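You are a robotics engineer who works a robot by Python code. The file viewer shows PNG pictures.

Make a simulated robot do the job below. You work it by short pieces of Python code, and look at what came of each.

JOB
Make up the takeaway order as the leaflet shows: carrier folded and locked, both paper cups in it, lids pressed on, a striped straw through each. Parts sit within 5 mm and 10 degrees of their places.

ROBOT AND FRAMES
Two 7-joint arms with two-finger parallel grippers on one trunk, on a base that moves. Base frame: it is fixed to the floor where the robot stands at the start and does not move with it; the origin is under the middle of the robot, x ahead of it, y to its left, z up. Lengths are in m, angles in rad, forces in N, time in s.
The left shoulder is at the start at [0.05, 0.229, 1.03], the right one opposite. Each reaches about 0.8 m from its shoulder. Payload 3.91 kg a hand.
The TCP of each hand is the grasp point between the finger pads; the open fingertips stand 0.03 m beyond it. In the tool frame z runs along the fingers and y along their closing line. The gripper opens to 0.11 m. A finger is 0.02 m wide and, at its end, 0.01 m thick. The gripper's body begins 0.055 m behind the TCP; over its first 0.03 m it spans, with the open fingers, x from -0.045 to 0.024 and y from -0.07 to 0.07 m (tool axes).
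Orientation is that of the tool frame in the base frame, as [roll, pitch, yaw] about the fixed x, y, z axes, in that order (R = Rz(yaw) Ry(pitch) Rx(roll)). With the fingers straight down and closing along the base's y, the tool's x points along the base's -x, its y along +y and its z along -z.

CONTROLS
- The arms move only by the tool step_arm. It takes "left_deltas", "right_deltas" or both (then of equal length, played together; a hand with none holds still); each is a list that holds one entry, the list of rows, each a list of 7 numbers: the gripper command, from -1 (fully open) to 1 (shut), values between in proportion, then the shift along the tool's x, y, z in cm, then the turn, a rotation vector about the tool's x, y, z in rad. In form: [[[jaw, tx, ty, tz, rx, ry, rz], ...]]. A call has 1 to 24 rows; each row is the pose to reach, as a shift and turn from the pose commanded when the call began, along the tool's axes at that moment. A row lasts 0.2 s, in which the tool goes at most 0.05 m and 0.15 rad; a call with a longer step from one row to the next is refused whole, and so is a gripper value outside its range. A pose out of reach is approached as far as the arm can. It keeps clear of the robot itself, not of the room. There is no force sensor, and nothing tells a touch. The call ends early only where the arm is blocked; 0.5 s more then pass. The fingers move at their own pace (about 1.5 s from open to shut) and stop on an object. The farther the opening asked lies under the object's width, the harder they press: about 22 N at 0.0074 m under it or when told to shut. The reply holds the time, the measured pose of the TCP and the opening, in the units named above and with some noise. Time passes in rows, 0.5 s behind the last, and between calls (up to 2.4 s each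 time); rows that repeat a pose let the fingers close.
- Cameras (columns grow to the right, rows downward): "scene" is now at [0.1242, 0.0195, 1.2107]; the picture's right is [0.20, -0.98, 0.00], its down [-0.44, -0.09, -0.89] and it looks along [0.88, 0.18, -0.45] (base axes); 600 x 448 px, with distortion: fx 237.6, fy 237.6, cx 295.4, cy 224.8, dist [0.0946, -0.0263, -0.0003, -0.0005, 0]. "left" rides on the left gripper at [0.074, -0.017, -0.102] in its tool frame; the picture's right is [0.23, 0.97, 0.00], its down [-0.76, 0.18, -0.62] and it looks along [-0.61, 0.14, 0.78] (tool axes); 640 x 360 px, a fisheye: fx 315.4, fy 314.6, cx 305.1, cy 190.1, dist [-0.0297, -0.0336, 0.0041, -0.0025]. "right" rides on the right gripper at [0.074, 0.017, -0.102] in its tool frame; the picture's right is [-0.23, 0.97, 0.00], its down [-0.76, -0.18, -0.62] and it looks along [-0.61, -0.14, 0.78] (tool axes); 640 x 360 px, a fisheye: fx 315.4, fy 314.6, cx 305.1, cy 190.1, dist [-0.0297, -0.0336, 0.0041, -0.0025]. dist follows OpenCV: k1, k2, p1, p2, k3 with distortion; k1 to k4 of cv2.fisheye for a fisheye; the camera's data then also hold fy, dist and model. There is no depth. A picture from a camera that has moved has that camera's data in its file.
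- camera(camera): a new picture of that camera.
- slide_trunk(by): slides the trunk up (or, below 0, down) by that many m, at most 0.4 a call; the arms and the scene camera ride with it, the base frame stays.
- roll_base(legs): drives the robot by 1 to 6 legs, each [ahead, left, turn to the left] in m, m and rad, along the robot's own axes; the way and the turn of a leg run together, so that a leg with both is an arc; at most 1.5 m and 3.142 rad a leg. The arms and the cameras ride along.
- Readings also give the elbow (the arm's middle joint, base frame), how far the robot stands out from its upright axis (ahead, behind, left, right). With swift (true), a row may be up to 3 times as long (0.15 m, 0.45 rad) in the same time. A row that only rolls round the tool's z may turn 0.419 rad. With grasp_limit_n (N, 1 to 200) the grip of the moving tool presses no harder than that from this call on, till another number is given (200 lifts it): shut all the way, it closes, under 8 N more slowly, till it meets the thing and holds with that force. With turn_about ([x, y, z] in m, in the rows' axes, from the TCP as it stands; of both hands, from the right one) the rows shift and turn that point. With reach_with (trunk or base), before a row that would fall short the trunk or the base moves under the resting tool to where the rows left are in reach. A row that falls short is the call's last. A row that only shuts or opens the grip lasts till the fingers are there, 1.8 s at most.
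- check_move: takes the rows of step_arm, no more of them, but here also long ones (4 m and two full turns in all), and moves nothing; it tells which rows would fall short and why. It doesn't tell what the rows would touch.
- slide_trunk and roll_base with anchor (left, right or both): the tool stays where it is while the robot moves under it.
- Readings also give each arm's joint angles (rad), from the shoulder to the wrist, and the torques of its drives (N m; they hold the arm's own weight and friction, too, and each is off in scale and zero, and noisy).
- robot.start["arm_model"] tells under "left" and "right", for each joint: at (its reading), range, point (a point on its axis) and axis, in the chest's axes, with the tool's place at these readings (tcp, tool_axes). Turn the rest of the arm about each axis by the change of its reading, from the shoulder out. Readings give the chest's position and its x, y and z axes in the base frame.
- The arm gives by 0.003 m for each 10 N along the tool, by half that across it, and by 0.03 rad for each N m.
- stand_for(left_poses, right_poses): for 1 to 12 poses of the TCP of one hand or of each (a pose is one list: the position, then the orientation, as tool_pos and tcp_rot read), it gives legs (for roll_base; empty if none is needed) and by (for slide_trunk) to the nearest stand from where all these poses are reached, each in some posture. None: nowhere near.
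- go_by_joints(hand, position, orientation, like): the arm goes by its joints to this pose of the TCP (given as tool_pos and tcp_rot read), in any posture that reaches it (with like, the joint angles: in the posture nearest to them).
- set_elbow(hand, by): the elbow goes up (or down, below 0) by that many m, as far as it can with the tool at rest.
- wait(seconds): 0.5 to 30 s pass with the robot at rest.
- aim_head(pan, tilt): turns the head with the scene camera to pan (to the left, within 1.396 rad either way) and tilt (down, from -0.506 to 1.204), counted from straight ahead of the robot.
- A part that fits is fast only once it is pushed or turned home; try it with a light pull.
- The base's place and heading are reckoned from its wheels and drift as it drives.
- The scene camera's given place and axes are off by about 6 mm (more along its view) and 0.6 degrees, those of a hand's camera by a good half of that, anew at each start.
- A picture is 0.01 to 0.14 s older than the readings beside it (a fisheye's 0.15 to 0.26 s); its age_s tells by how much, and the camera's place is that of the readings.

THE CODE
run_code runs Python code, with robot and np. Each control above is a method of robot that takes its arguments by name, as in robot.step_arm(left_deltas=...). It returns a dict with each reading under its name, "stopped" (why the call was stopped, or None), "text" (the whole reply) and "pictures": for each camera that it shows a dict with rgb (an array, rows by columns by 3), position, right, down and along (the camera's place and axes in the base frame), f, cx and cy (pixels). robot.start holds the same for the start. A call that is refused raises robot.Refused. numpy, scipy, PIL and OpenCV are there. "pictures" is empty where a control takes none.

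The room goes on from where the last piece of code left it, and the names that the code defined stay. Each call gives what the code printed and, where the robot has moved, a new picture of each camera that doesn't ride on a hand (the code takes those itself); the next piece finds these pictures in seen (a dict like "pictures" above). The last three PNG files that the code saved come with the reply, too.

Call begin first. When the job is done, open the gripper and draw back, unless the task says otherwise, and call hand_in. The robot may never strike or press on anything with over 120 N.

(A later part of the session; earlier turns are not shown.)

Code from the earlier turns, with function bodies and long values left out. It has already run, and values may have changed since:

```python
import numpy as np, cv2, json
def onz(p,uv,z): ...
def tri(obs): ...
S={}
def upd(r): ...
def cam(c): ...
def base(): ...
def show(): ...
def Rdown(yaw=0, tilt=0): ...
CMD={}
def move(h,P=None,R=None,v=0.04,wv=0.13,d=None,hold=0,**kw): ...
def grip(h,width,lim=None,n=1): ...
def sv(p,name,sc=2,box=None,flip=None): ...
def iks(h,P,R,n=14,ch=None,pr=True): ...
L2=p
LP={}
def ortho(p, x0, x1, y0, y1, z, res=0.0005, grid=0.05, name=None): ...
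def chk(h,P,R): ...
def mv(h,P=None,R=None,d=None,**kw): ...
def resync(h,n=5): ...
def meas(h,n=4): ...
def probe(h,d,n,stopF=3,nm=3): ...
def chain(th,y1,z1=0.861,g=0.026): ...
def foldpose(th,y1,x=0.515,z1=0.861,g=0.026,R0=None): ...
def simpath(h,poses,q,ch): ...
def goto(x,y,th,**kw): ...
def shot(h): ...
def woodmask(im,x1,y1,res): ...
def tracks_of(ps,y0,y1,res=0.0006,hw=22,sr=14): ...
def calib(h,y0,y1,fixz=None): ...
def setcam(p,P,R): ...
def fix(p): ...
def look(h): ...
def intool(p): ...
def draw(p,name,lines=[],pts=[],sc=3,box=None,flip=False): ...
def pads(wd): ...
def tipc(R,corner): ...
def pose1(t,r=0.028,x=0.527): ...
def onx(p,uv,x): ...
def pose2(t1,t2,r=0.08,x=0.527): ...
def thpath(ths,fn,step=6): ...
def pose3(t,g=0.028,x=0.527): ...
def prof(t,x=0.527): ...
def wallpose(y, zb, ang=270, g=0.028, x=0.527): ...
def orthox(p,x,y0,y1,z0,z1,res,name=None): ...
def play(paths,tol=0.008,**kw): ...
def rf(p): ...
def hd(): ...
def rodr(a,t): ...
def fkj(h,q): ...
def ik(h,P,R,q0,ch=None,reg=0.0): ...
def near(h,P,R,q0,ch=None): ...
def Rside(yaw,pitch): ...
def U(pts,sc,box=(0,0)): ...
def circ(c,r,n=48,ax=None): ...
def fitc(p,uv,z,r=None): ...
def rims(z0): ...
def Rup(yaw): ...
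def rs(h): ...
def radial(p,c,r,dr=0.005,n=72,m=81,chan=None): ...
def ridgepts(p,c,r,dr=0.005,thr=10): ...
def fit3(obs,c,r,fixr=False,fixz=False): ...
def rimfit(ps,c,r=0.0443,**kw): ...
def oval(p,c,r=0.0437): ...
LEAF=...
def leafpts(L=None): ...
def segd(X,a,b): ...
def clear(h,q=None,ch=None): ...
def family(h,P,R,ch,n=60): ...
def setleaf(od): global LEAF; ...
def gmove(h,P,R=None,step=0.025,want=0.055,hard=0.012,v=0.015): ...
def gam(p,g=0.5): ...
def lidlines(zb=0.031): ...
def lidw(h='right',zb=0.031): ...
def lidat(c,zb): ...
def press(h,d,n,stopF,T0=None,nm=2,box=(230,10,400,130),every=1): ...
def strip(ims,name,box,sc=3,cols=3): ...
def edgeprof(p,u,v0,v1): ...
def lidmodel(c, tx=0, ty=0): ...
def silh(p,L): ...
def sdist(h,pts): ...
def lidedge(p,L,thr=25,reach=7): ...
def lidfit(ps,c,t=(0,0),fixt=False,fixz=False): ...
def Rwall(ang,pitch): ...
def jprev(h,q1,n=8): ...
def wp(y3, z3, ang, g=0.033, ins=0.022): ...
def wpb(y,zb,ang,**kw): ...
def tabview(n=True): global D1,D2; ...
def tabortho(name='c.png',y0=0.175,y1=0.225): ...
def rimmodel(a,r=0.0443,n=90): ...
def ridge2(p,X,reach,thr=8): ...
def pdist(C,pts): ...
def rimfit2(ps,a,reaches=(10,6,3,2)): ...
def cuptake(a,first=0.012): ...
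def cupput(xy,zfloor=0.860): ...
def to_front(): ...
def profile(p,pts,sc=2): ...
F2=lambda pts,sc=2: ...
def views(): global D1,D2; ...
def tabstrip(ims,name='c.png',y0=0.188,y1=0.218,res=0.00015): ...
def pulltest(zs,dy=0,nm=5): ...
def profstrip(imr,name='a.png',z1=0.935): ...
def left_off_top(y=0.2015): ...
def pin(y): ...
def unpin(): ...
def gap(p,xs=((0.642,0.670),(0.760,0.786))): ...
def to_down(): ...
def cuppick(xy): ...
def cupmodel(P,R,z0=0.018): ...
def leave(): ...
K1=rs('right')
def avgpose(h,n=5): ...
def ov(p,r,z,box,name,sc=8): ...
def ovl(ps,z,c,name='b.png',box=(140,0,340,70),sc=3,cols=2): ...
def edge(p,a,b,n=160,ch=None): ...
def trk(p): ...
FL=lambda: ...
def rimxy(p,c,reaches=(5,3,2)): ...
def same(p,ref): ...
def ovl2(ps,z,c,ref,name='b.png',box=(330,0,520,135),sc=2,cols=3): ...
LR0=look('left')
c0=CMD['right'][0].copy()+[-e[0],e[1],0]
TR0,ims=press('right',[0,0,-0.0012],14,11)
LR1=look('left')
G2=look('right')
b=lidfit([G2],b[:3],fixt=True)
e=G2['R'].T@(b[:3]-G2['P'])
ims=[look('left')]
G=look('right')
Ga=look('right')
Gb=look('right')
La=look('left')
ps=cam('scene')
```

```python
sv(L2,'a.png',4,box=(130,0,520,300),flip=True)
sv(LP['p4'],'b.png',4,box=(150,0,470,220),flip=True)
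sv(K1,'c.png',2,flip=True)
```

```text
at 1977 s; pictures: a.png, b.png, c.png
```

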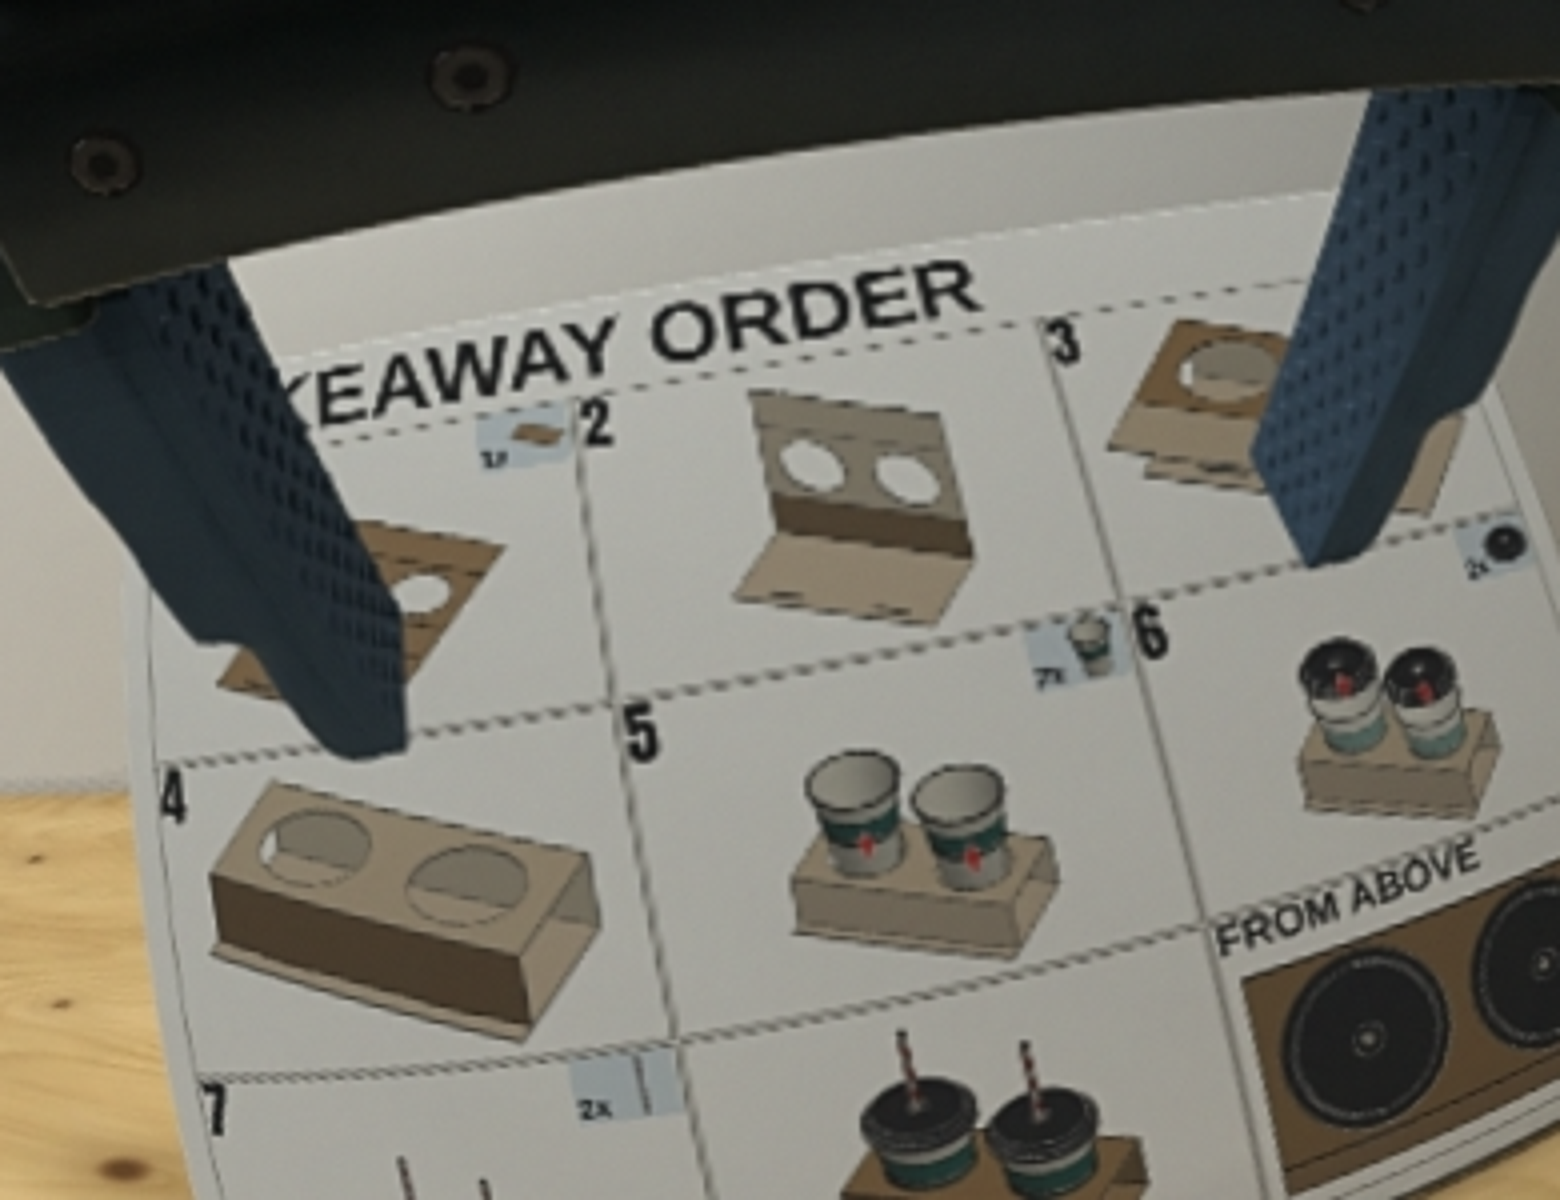

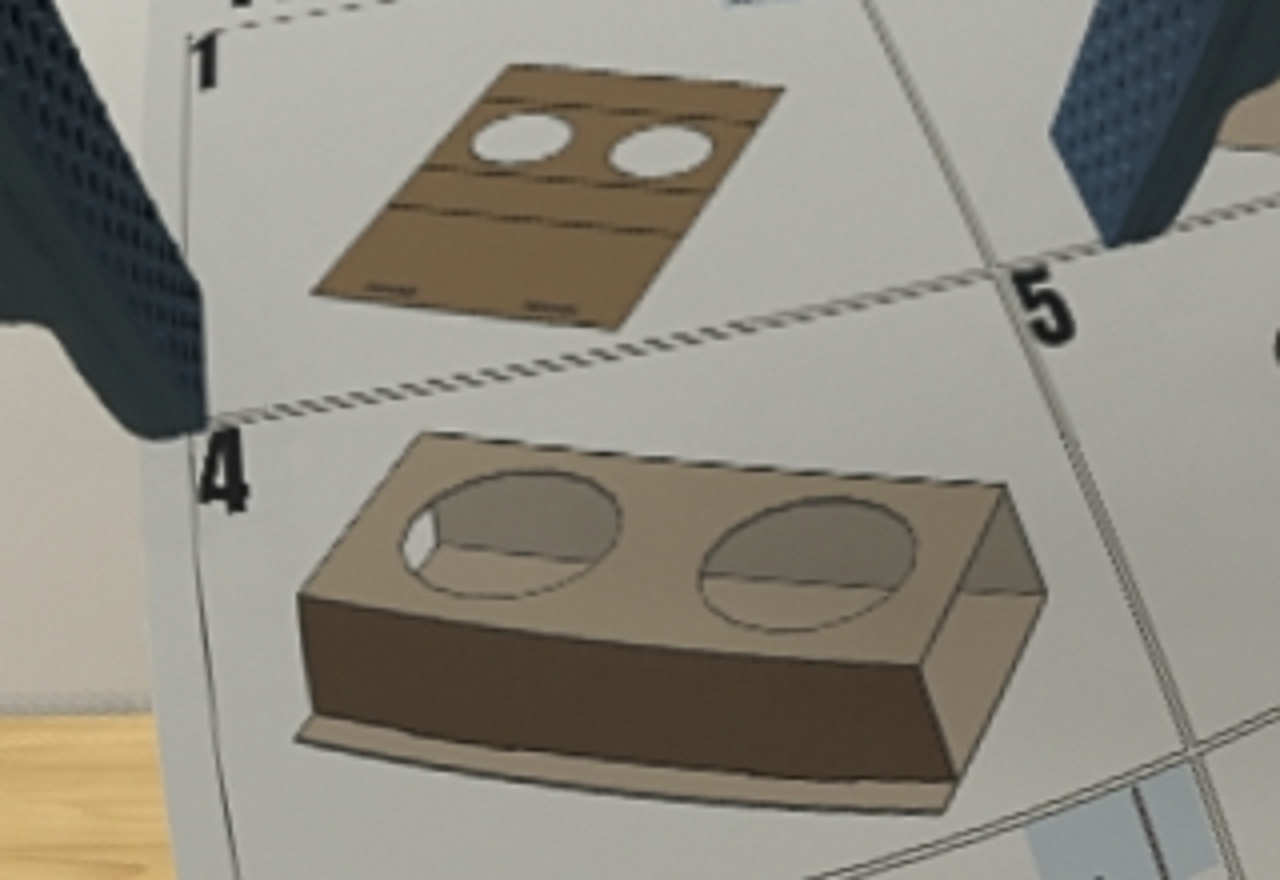

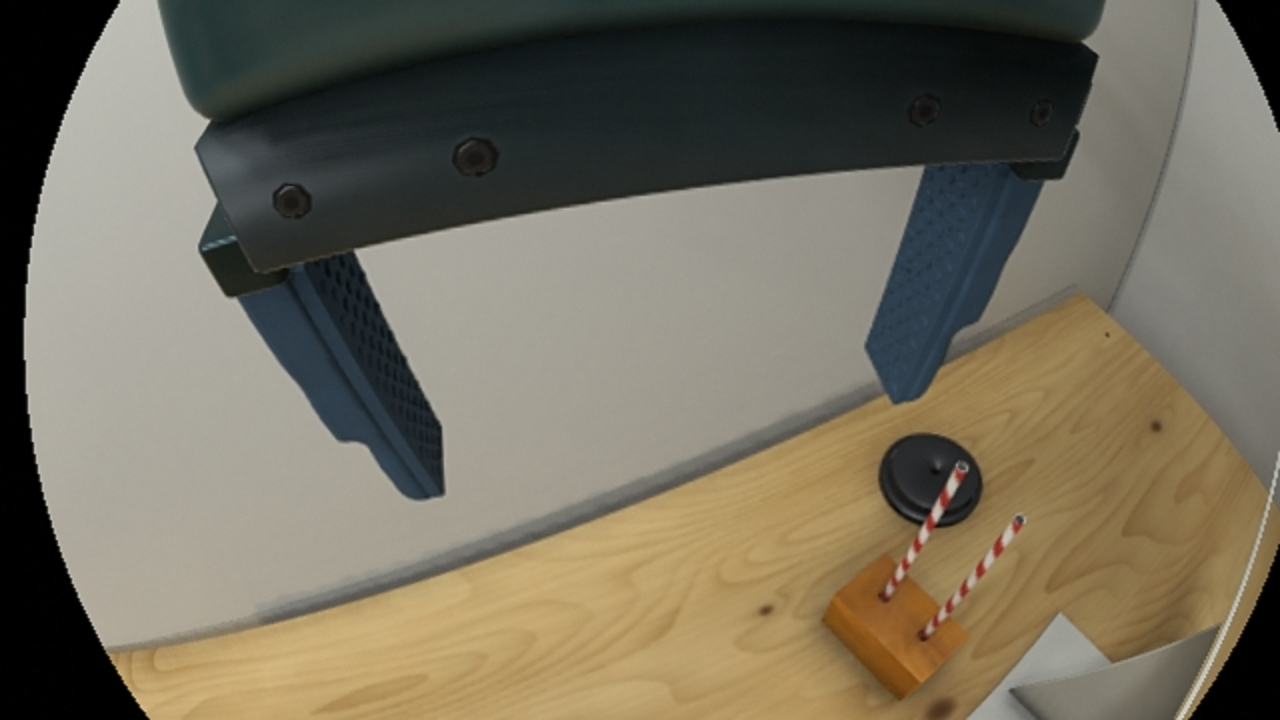

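```python
grip('left',0.11)
leave()
goto(0.285,-0.45,1.03)
upd(robot.aim_head(pan=-1.1,tilt=0.75))
show(); print(clear('right'))
S1=rs('right'); sv(S1,'a.png',2,flip=True)
ortho(S1,0.85,1.12,-0.82,-0.42,0.861,0.0004,grid=0.025,name='b.png');
```

```text
left width 0.1099
base [0.2134 0.1056 1.025 ]
left [0.1796 0.6512 1.1376] z [ 0.7697  0.6145 -0.1729] y [ 0.6237 -0.7817 -0.0013] w 0.1099 elb [-0.2323  0.4016  1.2368] q [-0.92  1.38  0.58  2.29 -0.34 -0.27 -1.5 ]
right [0.8793 0.0795 1.2098] z [ 0.1268 -0.0352 -0.9913] y [ 0.2557  0.9667 -0.0016] w 0.1099 elb [ 0.6954 -0.1421  1.2854] q [ 1.44  1.66 -1.06  1.66  1.48 -1.91  1.24]
base [0.2134 0.1056 1.025 ] chest [0.2146 0.1053 1.276 ] t 1995.0 out [0.5, 0.295, 0.603, 0.621]
base [ 0.2883 -0.4443  1.03  ]
left [0.2454 0.1011 1.1406] z [ 0.7667  0.6183 -0.1729] y [ 0.6276 -0.7785 -0.001 ] w 0.1099 elb [-0.1611 -0.1501  1.2341] q [-0.92  1.38  0.58  2.29 -0.34 -0.27 -1.5 ]
right [ 0.9527 -0.4646  1.21  ] z [ 0.1283 -0.0337 -0.9912] y [ 0.2498  0.9683 -0.0006] w 0.1099 elb [ 0.7675 -0.6899  1.2891] q [ 1.44  1.66 -1.06  1.66  1.48 -1.91  1.24]
base [ 0.2882 -0.4444  1.03  ] chest [ 0.2861 -0.4445  1.2753] t 2000.8 out [0.5, 0.295, 0.603, 0.621]
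0.10015493384300836
at 2001 s; pictures: scene, a.png, b.png
```

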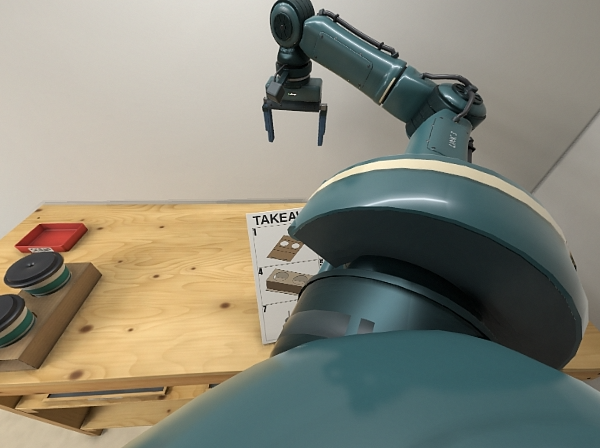

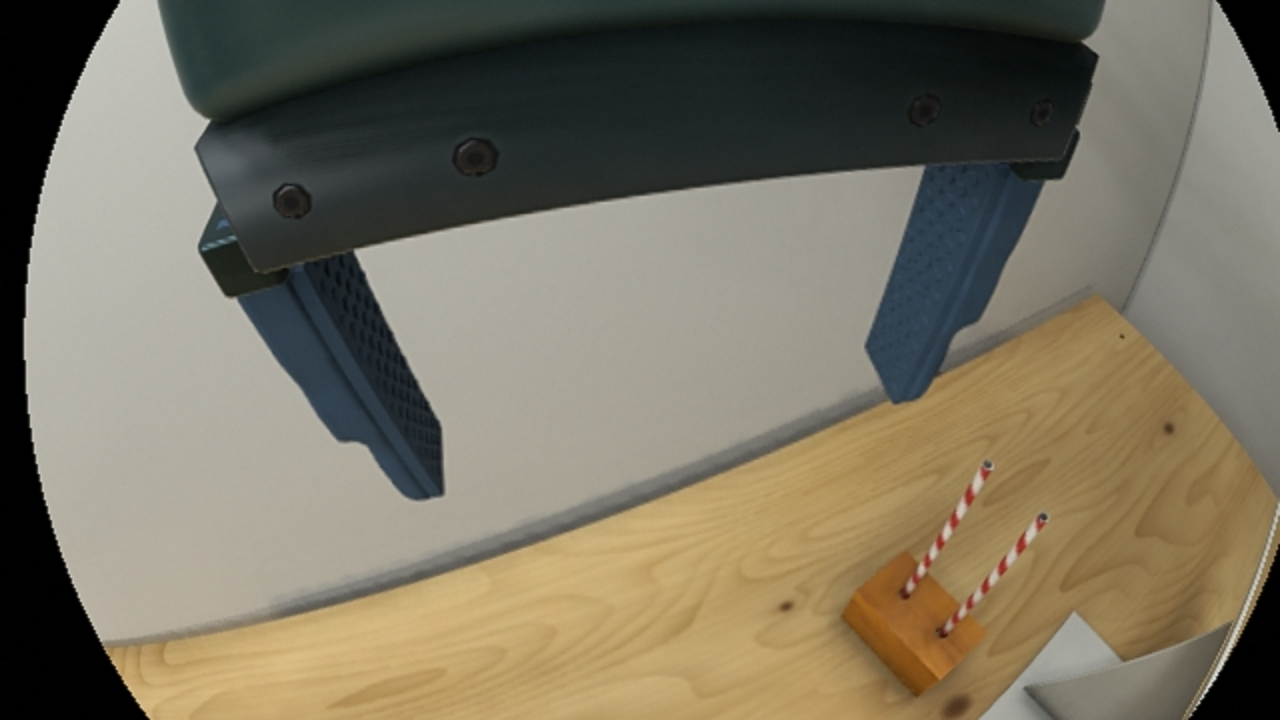

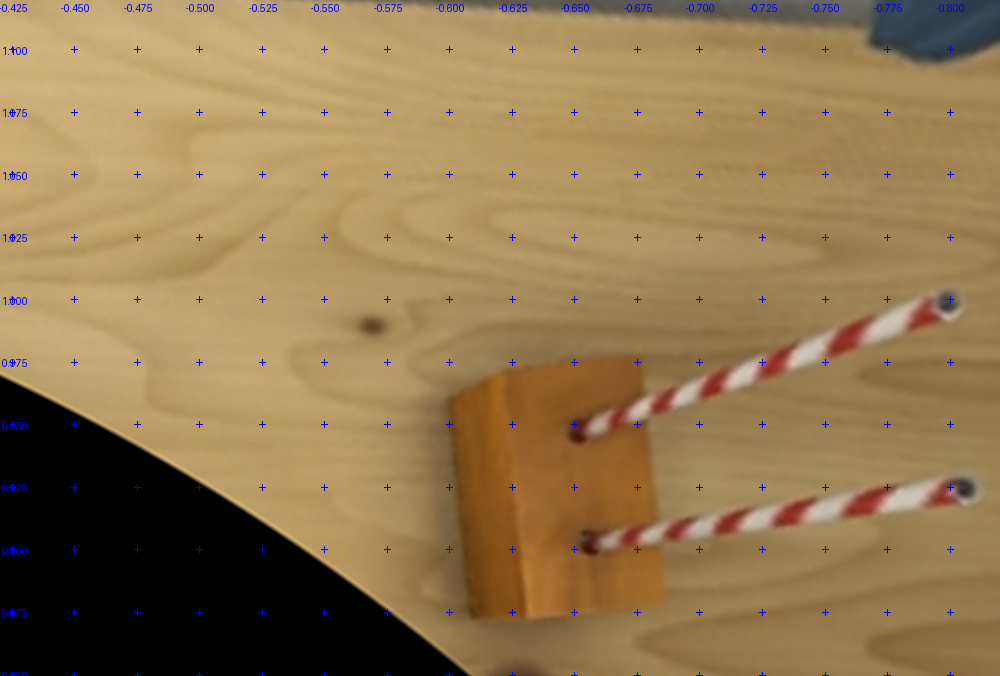

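```python
setleaf((-0.008,-0.033))
grip('right',0.03)
ok=gmove('right',[0.915,-0.56,1.17],Rdown(-30,0),step=0.05,v=0.02,want=0.04); upd(robot.wait(seconds=0.6)); S2=look('right')
ok=ok and gmove('right',[0.915,-0.71,1.17],Rdown(-30,0),step=0.05,v=0.02,want=0.04); upd(robot.wait(seconds=0.6)); S3=look('right')
sv(S2,'a.png',2); sv(S3,'b.png',2)
```

```text
right width 0.0316
[ 0.94  -0.496  1.197] clear 0.099 elbow [ 0.751 -0.714  1.29 ] chest 1.275 [ 1.41  1.78 -1.09  1.71  1.56 -1.86  1.29]
[ 0.927 -0.528  1.184] clear 0.078 elbow [ 0.724 -0.744  1.296] chest 1.275 [ 1.4   1.9  -1.15  1.75  1.63 -1.8   1.33]
[ 0.915 -0.56   1.17 ] clear 0.058 elbow [ 0.701 -0.761  1.3  ] chest 1.275 [ 1.4   2.   -1.21  1.78  1.68 -1.75  1.35]
[ 0.915 -0.61   1.17 ] clear 0.053 elbow [ 0.674 -0.782  1.3  ] chest 1.275 [ 1.43  2.1  -1.25  1.74  1.68 -1.75  1.21]
[ 0.915 -0.66   1.17 ] clear 0.047 elbow [ 0.651 -0.793  1.312] chest 1.275 [ 1.38  2.2  -1.26  1.67  1.7  -1.72  1.05]
[ 0.915 -0.71   1.17 ] clear 0.042 elbow [ 0.63  -0.801  1.315] chest 1.275 [ 1.39  2.26 -1.28  1.58  1.69 -1.71  0.9 ]
at 2015 s; pictures: scene, a.png, b.png
```

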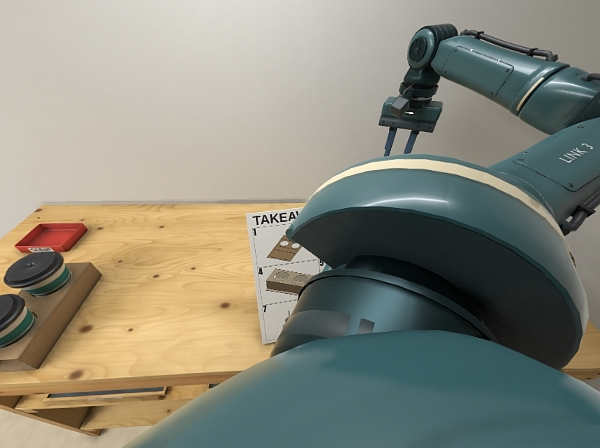

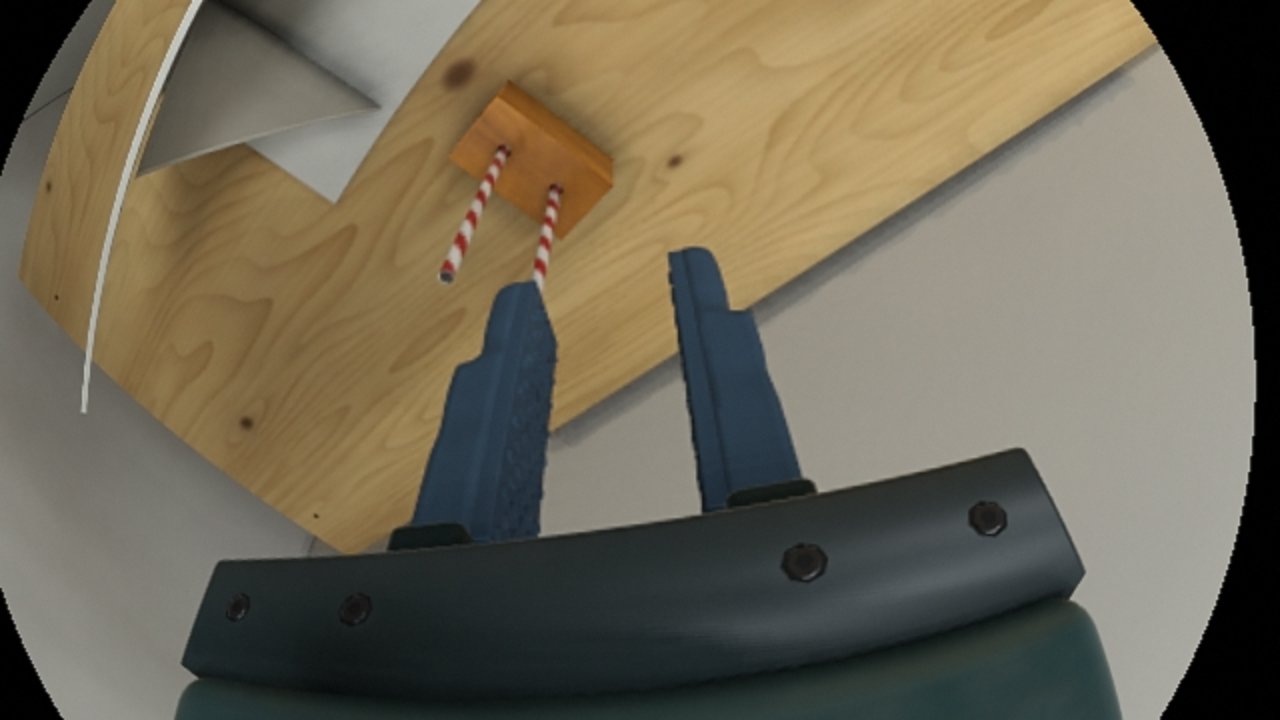

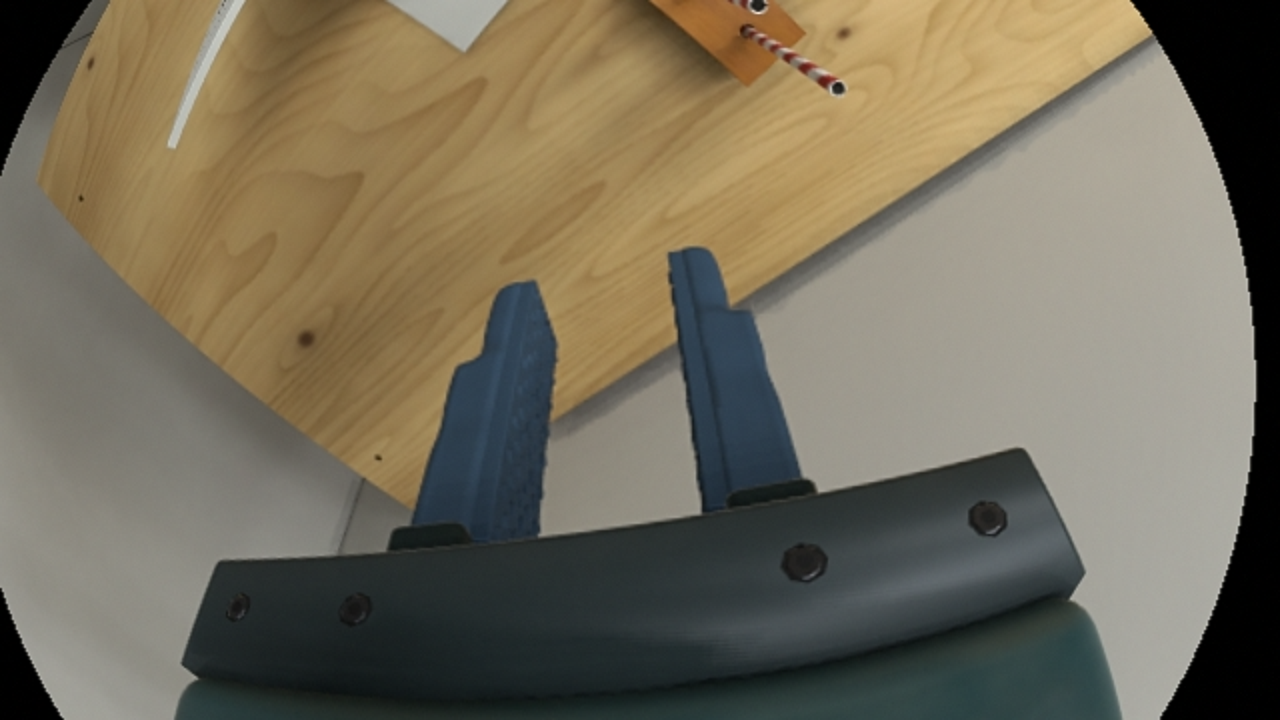

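```python
u=lambda x,y:U([(x,y)],2)[0]
uf=lambda x,y:np.array([639,359])-U([(x,y)],2)[0]
TF=tri([(S1,uf(987,465)),(S3,u(838,88))]); BF=tri([(S1,uf(905,595)),(S2,u(556,189)),(S3,u(746,31))])
TN=tri([(S1,uf(1043,517)),(S2,u(446,277)),(S3,u(758,5))]); BN=tri([(S1,uf(943,633)),(S2,u(504,150))])
print('far',TF,BF); print('near',TN,BN); print('leaf corner',tri([(S2,u(84,412)),(S3,u(172,148))]),LEAF[1])
tf=TF[0]
ok=gmove('right',[tf[0],tf[1],1.16],Rdown(-30,0),step=0.05,v=0.02,want=0.04)
ok=ok and gmove('right',[tf[0],tf[1],1.11],Rdown(-30,0),step=0.025,v=0.015,want=0.04); upd(robot.wait(seconds=0.6)); S4=look('right')
draw(S4,'a.png',[[TF[0],BF[0]],[TN[0],BN[0]]],sc=4,box=(170,0,450,250)); print(S4['P'])
```

```text
far (array([ 0.9392, -0.6264,  1.0614]), [0.0002, 0.0002]) (array([ 0.9388, -0.627 ,  0.9081]), [0.0008, 0.0009, 0.0001])
near (array([ 0.8995, -0.6307,  1.0618]), [0.0005, 0.0006, 0.0003]) (array([ 0.8988, -0.6298,  0.9116]), [0.0006, 0.0006])
leaf corner (array([ 0.7984, -0.7679,  1.1234]), [0.0, 0.0]) [ 0.809 -0.776  1.128]
[ 0.927 -0.668  1.165] clear 0.056 elbow [ 0.66  -0.792  1.312] chest 1.275 [ 1.36  2.18 -1.26  1.61  1.69 -1.7   1.01]
[ 0.939 -0.626  1.16 ] clear 0.071 elbow [ 0.684 -0.778  1.315] chest 1.275 [ 1.34  2.08 -1.25  1.62  1.69 -1.68  1.11]
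[ 0.939 -0.626  1.135] clear 0.068 elbow [ 0.679 -0.78   1.312] chest 1.275 [ 1.34  2.09 -1.33  1.64  1.69 -1.6   1.11]
[ 0.939 -0.626  1.11 ] clear 0.067 elbow [ 0.677 -0.774  1.304] chest 1.271 [ 1.34  2.09 -1.39  1.65  1.68 -1.54  1.11]
[ 0.9399 -0.6253  1.1099]
at 2019 s; pictures: scene, a.png
```

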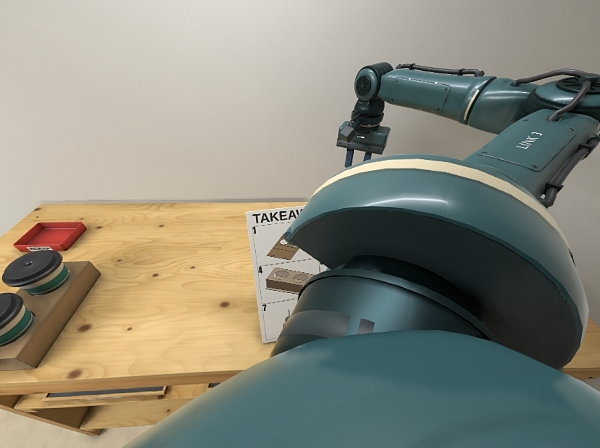

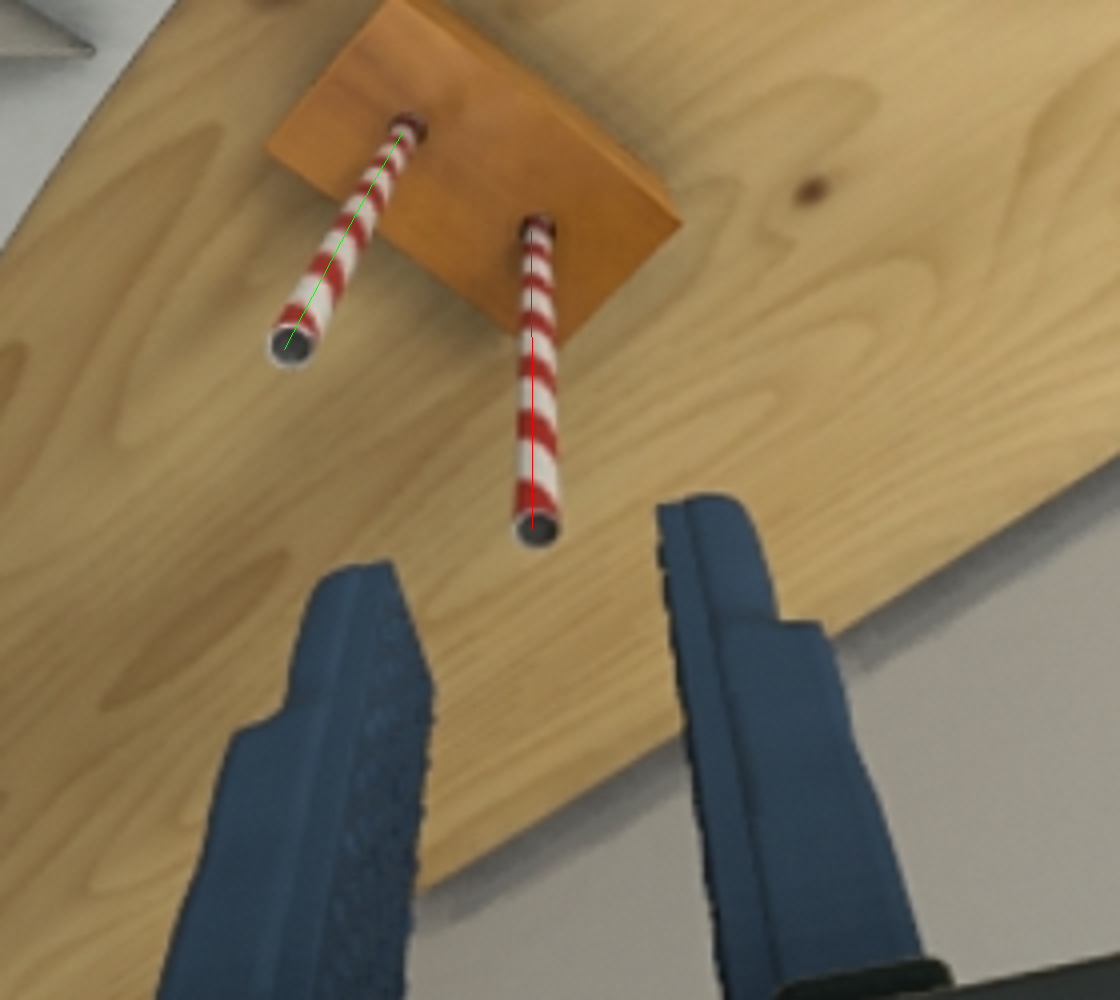

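```python
b4=(170,0)
t=onz(S4,U([(537,529)],4,b4),1.0615)[0]; print(t,t-S4['P'])
grip('right',0.018)
c=CMD['right'][0]+np.r_[(t-S4['P'])[:2],0]
ok=gmove('right',[c[0],c[1],1.052],Rdown(-30,0),step=0.02,v=0.01,want=0.04); upd(robot.wait(seconds=0.6)); S5=look('right')
draw(intool(S5),'a.png',[[[0,0,-0.0095],[0,0,0.142]],circ([0,0,-0.0095],0.003)],sc=4,box=(170,0,450,280)); print(S5['P'],S5['R'][:,2],S['right_gripper_width'])
```

```text
[ 0.9395 -0.6259  1.0615] [-0.0003 -0.0006 -0.0484]
right width 0.0179
[ 0.939 -0.627  1.091] clear 0.067 elbow [ 0.68  -0.776  1.306] chest 1.271 [ 1.34  2.09 -1.45  1.65  1.68 -1.48  1.11]
[ 0.939 -0.627  1.071] clear 0.067 elbow [ 0.682 -0.779  1.303] chest 1.271 [ 1.34  2.08 -1.51  1.65  1.67 -1.42  1.11]
[ 0.939 -0.627  1.052] clear 0.066 elbow [ 0.685 -0.776  1.303] chest 1.271 [ 1.33  2.07 -1.56  1.65  1.67 -1.36  1.11]
[ 0.9398 -0.6259  1.0521] [ 0.0042 -0.0012 -1.    ] 0.0179
at 2024 s; pictures: scene, a.png
```

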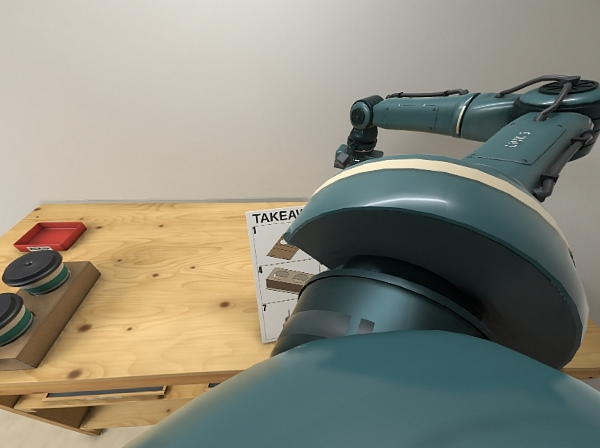

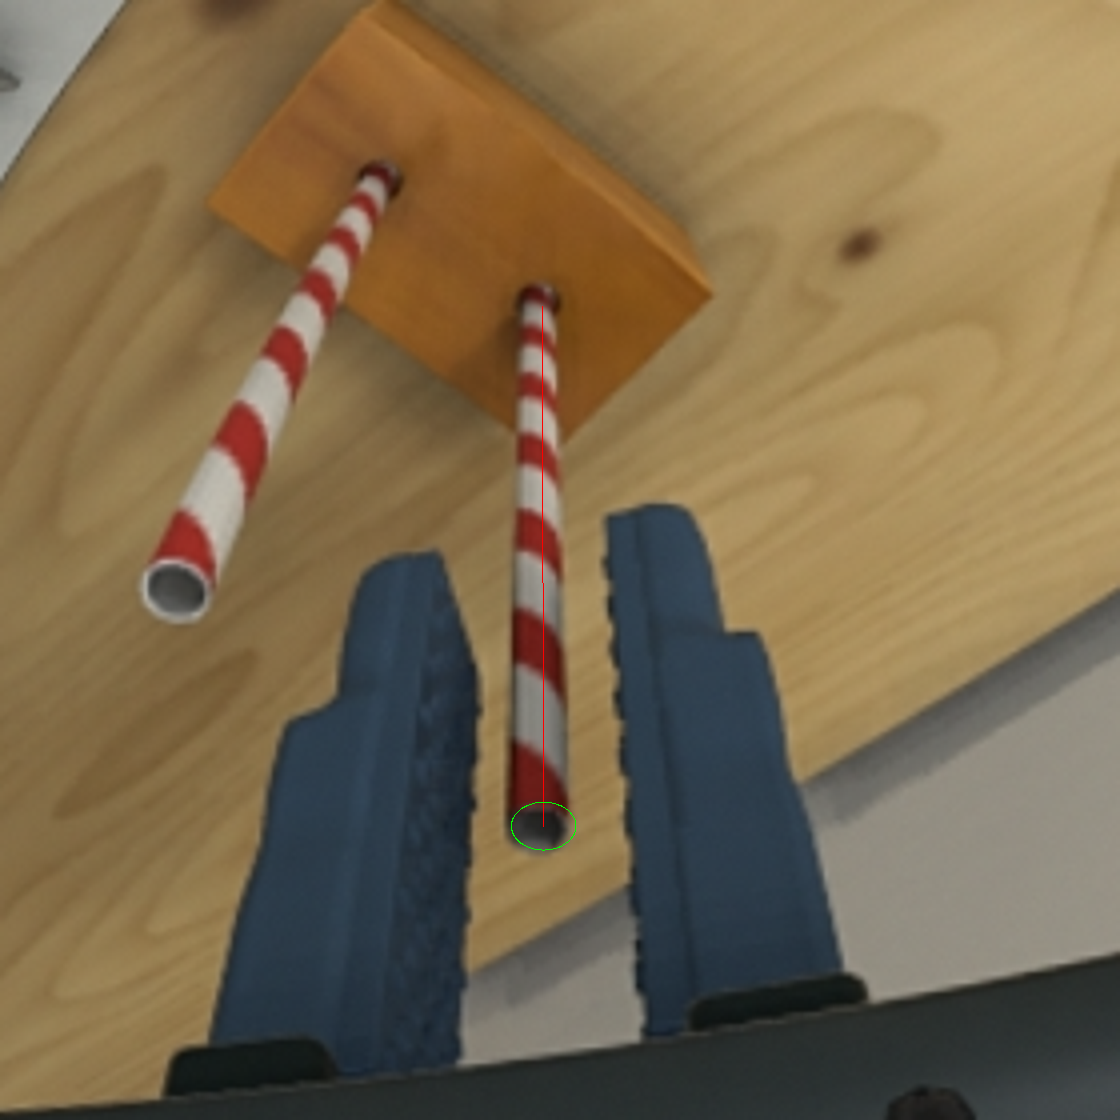

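```python
grip('right',0.004,lim=5,n=2); upd(robot.wait(seconds=1.0)); print(S['right_gripper_width'])
S6=look('right')
move('right',d=[0,0,0.012],v=0.003); upd(robot.wait(seconds=0.5)); S7=look('right'); print(S['right_gripper_width'])
strip([S6,S7],'a.png',(190,0,400,260),sc=3,cols=2)
```

```text
right width 0.0057
0.0057
0.0057
at 2029 s; pictures: scene, a.png
```

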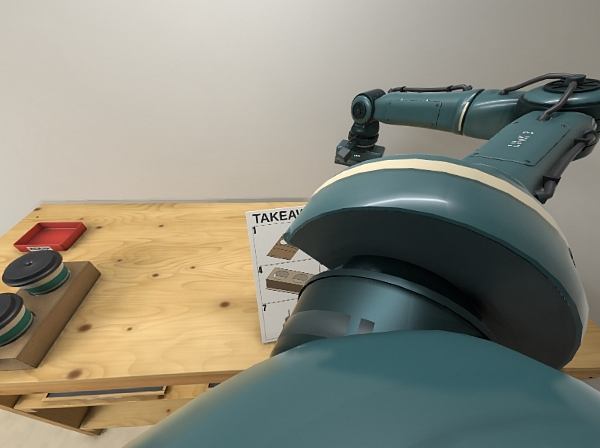

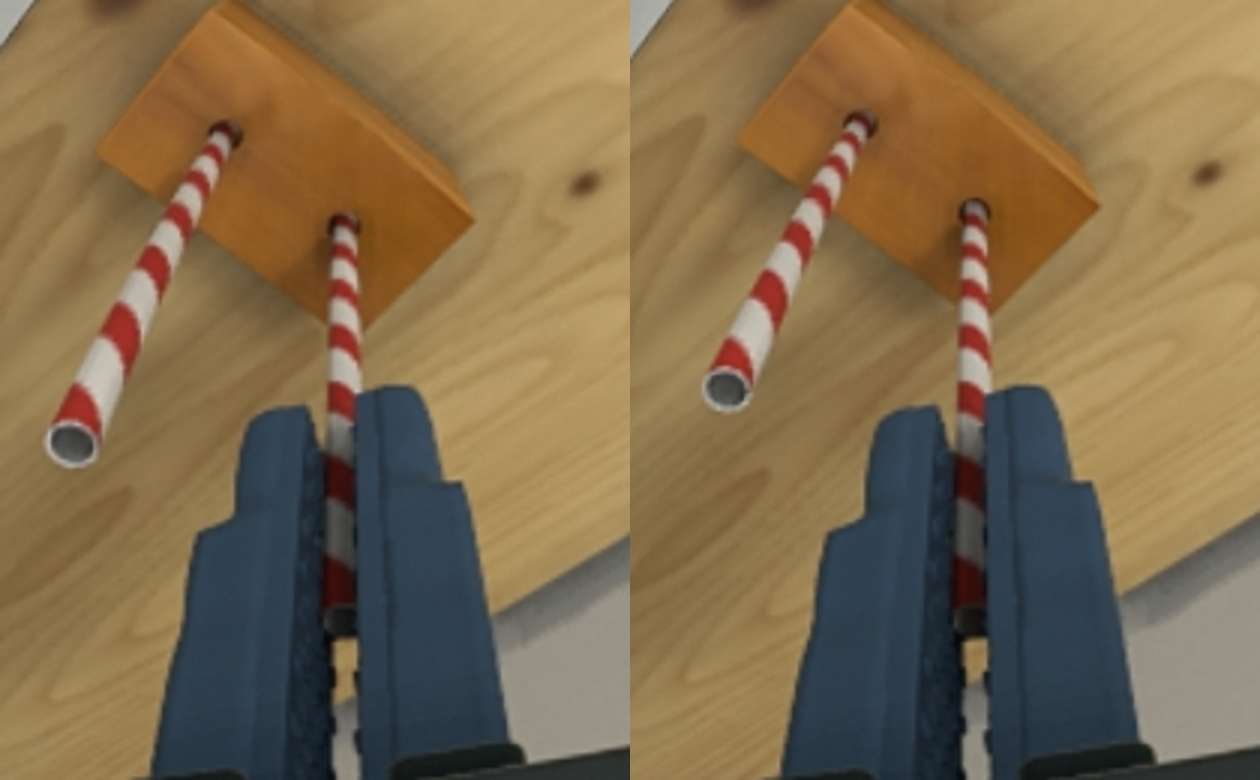

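```python
move('right',d=[0,0,0.05],v=0.005); upd(robot.wait(seconds=0.5)); S8=look('right')
ok=gmove('right',[0.94,-0.625,1.19],Rdown(-30,0),step=0.04,v=0.015,want=0.04)
ok=ok and gmove('right',[0.96,-0.56,1.20],Rdown(-20,0),step=0.04,v=0.015,want=0.04)
S9=look('right')
ok=ok and gmove('right',[0.96,-0.46,1.20],Rdown(-15,0),step=0.05,v=0.015,want=0.04)
upd(robot.wait(seconds=0.5)); S10=look('right')
strip([S8,S9,S10],'a.png',(190,0,400,260),sc=2,cols=3); show()
```

```text
[ 0.939 -0.626  1.152] clear 0.071 elbow [ 0.681 -0.775  1.313] chest 1.272 [ 1.32  2.09 -1.25  1.62  1.7  -1.66  1.11]
[ 0.94  -0.625  1.19 ] clear 0.082 elbow [ 0.684 -0.774  1.316] chest 1.272 [ 1.3   2.07 -1.12  1.59  1.71 -1.77  1.11]
[ 0.95  -0.592  1.195] clear 0.098 elbow [ 0.708 -0.755  1.314] chest 1.272 [ 1.27  1.98 -1.06  1.56  1.69 -1.8   1.09]
[ 0.96 -0.56  1.2 ] clear 0.113 elbow [ 0.73  -0.737  1.304] chest 1.272 [ 1.24  1.88 -0.99  1.53  1.66 -1.84  1.07]
[ 0.96  -0.527  1.2  ] clear 0.117 elbow [ 0.747 -0.72   1.3  ] chest 1.272 [ 1.23  1.8  -0.94  1.53  1.64 -1.86  1.12]
[ 0.96  -0.493  1.2  ] clear 0.104 elbow [ 0.759 -0.698  1.292] chest 1.272 [ 1.22  1.71 -0.9   1.53  1.61 -1.89  1.16]
[ 0.96 -0.46  1.2 ] clear 0.092 elbow [ 0.776 -0.676  1.284] chest 1.272 [ 1.22  1.61 -0.86  1.52  1.57 -1.93  1.2 ]
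left [0.2454 0.1011 1.1406] z [ 0.7665  0.6182 -0.1739] y [ 0.6276 -0.7785 -0.001 ] w 0.1099 elb [-0.1614 -0.1494  1.2344] q [-0.95  1.39  0.61  2.3  -0.31 -0.27 -1.52]
right [ 0.9595 -0.4608  1.2008] z [ 0.0008 -0.0008 -1.    ] y [ 0.2584  0.966  -0.0006] w 0.0057 elb [ 0.7761 -0.6758  1.2844] q [ 1.22  1.61 -0.86  1.52  1.57 -1.93  1.2 ]
base [ 0.2882 -0.4444  1.03  ] chest [ 0.2874 -0.4445  1.2723] t 2041.4 out [0.5, 0.295, 0.603, 0.633]
at 2041 s; pictures: scene, a.png
```

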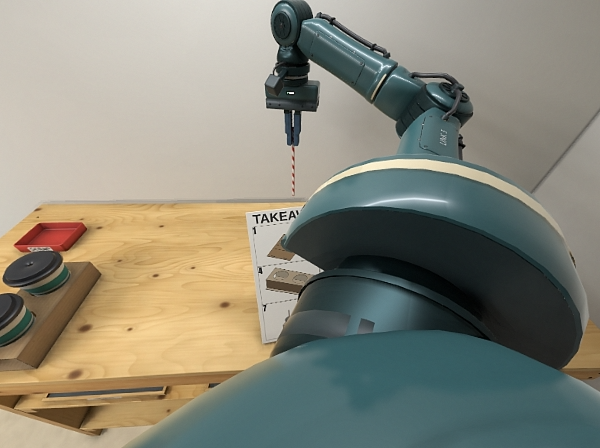

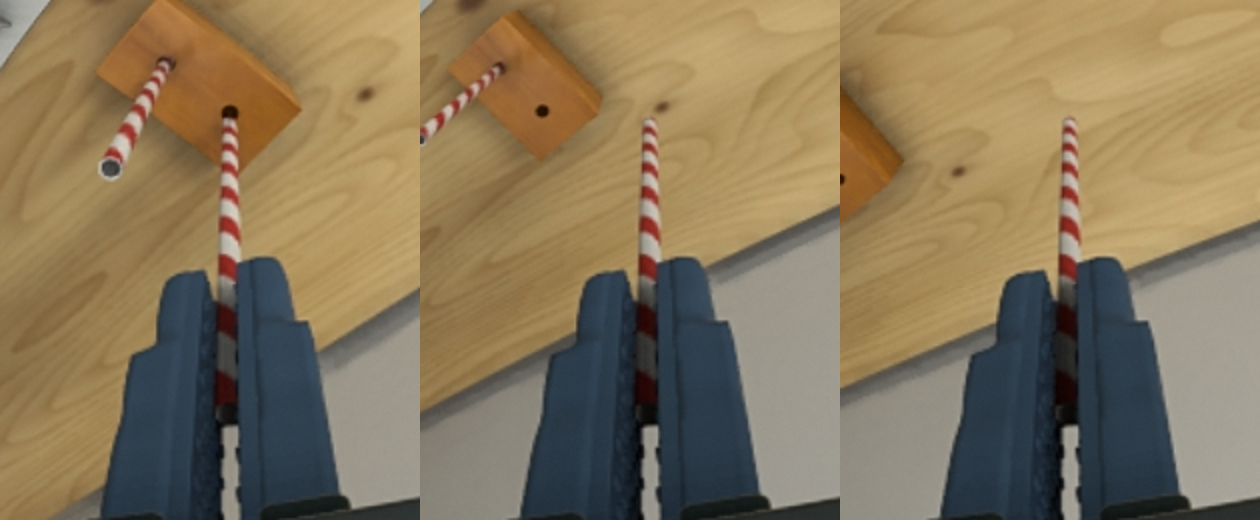

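```python
goto(0.215,0.092,1.02)
rs('right'); show()
ok=mv('right',[0.87,-0.01,1.195],Rdown(-10),v=0.02)
ok=ok and mv('right',[0.80,-0.03,1.13],Rdown(-5),v=0.02); show()
if ok:
    for th in (0.7,0.35,0.0):
        goto(*base()[:2],th,anchor='right'); print(S['stopped'])
    upd(robot.aim_head(pan=0.0,tilt=0.75)); show()
```

```text
base [0.2099 0.0804 1.025 ]
left [0.1728 0.6305 1.1395] z [ 0.7691  0.6152 -0.1729] y [ 0.6245 -0.781  -0.001 ] w 0.1099 elb [-0.2373  0.3808  1.2325] q [-0.95  1.39  0.61  2.3  -0.31 -0.27 -1.52]
right [0.8827 0.0651 1.1991] z [ 0.0015 -0.0021 -1.    ] y [ 0.2642  0.9645 -0.0016] w 0.0057 elb [ 0.6996 -0.1484  1.2838] q [ 1.22  1.61 -0.86  1.52  1.57 -1.93  1.2 ]
base [0.2099 0.0806 1.025 ] chest [0.2101 0.0846 1.2717] t 2046.0 out [0.5, 0.295, 0.603, 0.633]
left [0.1731 0.6306 1.1394] z [ 0.7702  0.6136 -0.1739] y [ 0.6229 -0.7823 -0.0011] w 0.1099 elb [-0.2373  0.3808  1.2325] q [-0.94  1.39  0.61  2.3  -0.32 -0.27 -1.52]
right [ 0.8013 -0.0303  1.1301] z [-0.0007  0.0037 -1.    ] y [0.0853 0.9963 0.0036] w 0.0057 elb [ 0.593  -0.2504  1.3231] q [ 1.26  2.12 -1.26  1.96  1.74 -1.55  0.97]
base [0.21   0.0805 1.025 ] chest [0.2106 0.0843 1.2729] t 2048.8 out [0.5, 0.295, 0.603, 0.611]
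base [0.2112 0.0839 0.709 ]
None
base [0.2085 0.0825 0.349 ]
None
base [0.2123 0.0822 0.005 ]
None
left [0.6563 0.4012 1.1392] z [ 0.9259 -0.3363 -0.1719] y [-0.3415 -0.9399 -0.0008] w 0.1099 elb [0.228  0.6202 1.2345] q [-0.95  1.39  0.62  2.3  -0.31 -0.27 -1.52]
right [ 0.8019 -0.0217  1.1307] z [ 0.0049 -0.002  -1.    ] y [ 0.0773  0.997  -0.0016] w 0.0057 elb [ 0.5659 -0.2004  1.2543] q [ 1.49  0.24 -1.21  0.99  1.31 -1.81  0.79]
base [0.2123 0.0822 0.005 ] chest [0.211  0.0847 1.2719] t 2060.8 out [0.639, 0.295, 0.603, 0.357]
at 2061 s; pictures: scene
```

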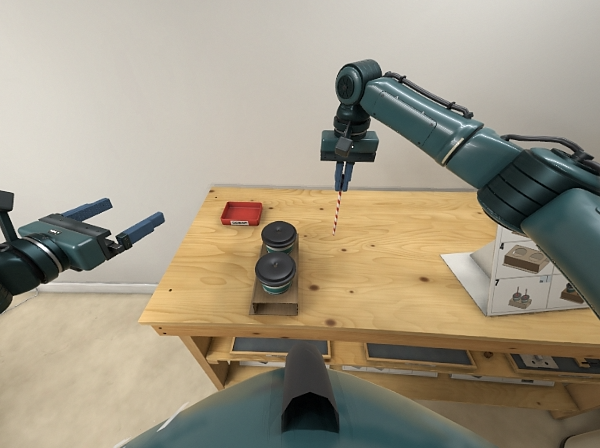

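```python
rs('right'); rs('left')
ok=mv('left',[0.70,0.35,1.03],Rside(-70,10),v=0.025); upd(robot.wait(seconds=0.6))
pl=look('left'); p1=look('right')
bf=lidfit([p1,pl],[0.777,0.126,0.9685],fixt=True,fixz=True)
bn=lidfit([pl],[0.663,0.127,0.9685],fixt=True,fixz=True)
draw(p1,'a.png',lidmodel(bf[:3])+lidmodel(bn[:3]),sc=2); draw(pl,'b.png',lidmodel(bf[:3])+lidmodel(bn[:3]),sc=2)
for P in ([bf[0],bf[1],1.19],[bn[0],bn[1],1.19]):
    print(chk('right',P,Rdown(0))); iks('right',P,Rdown(0),n=5)
show()
```

```text
lid [0.7776 0.1314 0.9685] tilt [-0.0001  0.0002] res 0.25 [29, 57]
lid [0.6651 0.1334 0.9685] tilt [0.0001 0.0002] res 0.12 [61]
every row is in reach
[ 1.82 -0.18 -1.69  0.6   1.84 -1.68  0.79] margin 0.22 elbow [ 0.55 -0.07  1.34]
[ 1.83 -0.18 -1.73  0.61 -1.25  1.66 -2.35] margin 0.22 elbow [ 0.55 -0.07  1.35]
every row is in reach
[ 1.94  0.07 -1.72  1.35  1.96 -1.54  1.25] margin 0.47 elbow [ 0.55 -0.15  1.38]
[ 1.98  0.07 -1.78  1.35 -1.13  1.5  -1.91] margin 0.47 elbow [ 0.55 -0.14  1.39]
left [0.7013 0.3512 1.0312] z [ 0.3389 -0.9242 -0.1759] y [-0.9389 -0.3441 -0.0013] w 0.1099 elb [0.3419 0.56   1.1015] q [ 0.36  0.95 -0.47  1.46 -0.72  1.04 -1.58]
right [ 0.8019 -0.0217  1.1307] z [ 0.0049 -0.002  -1.    ] y [ 0.0773  0.997  -0.0016] w 0.0057 elb [ 0.5659 -0.2004  1.2543] q [ 1.49  0.24 -1.21  0.99  1.31 -1.81  0.79]
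base [0.2123 0.0822 0.005 ] chest [0.211  0.0847 1.2719] t 2065.3 out [0.639, 0.295, 0.544, 0.357]
at 2065 s; pictures: scene, a.png, b.png
```

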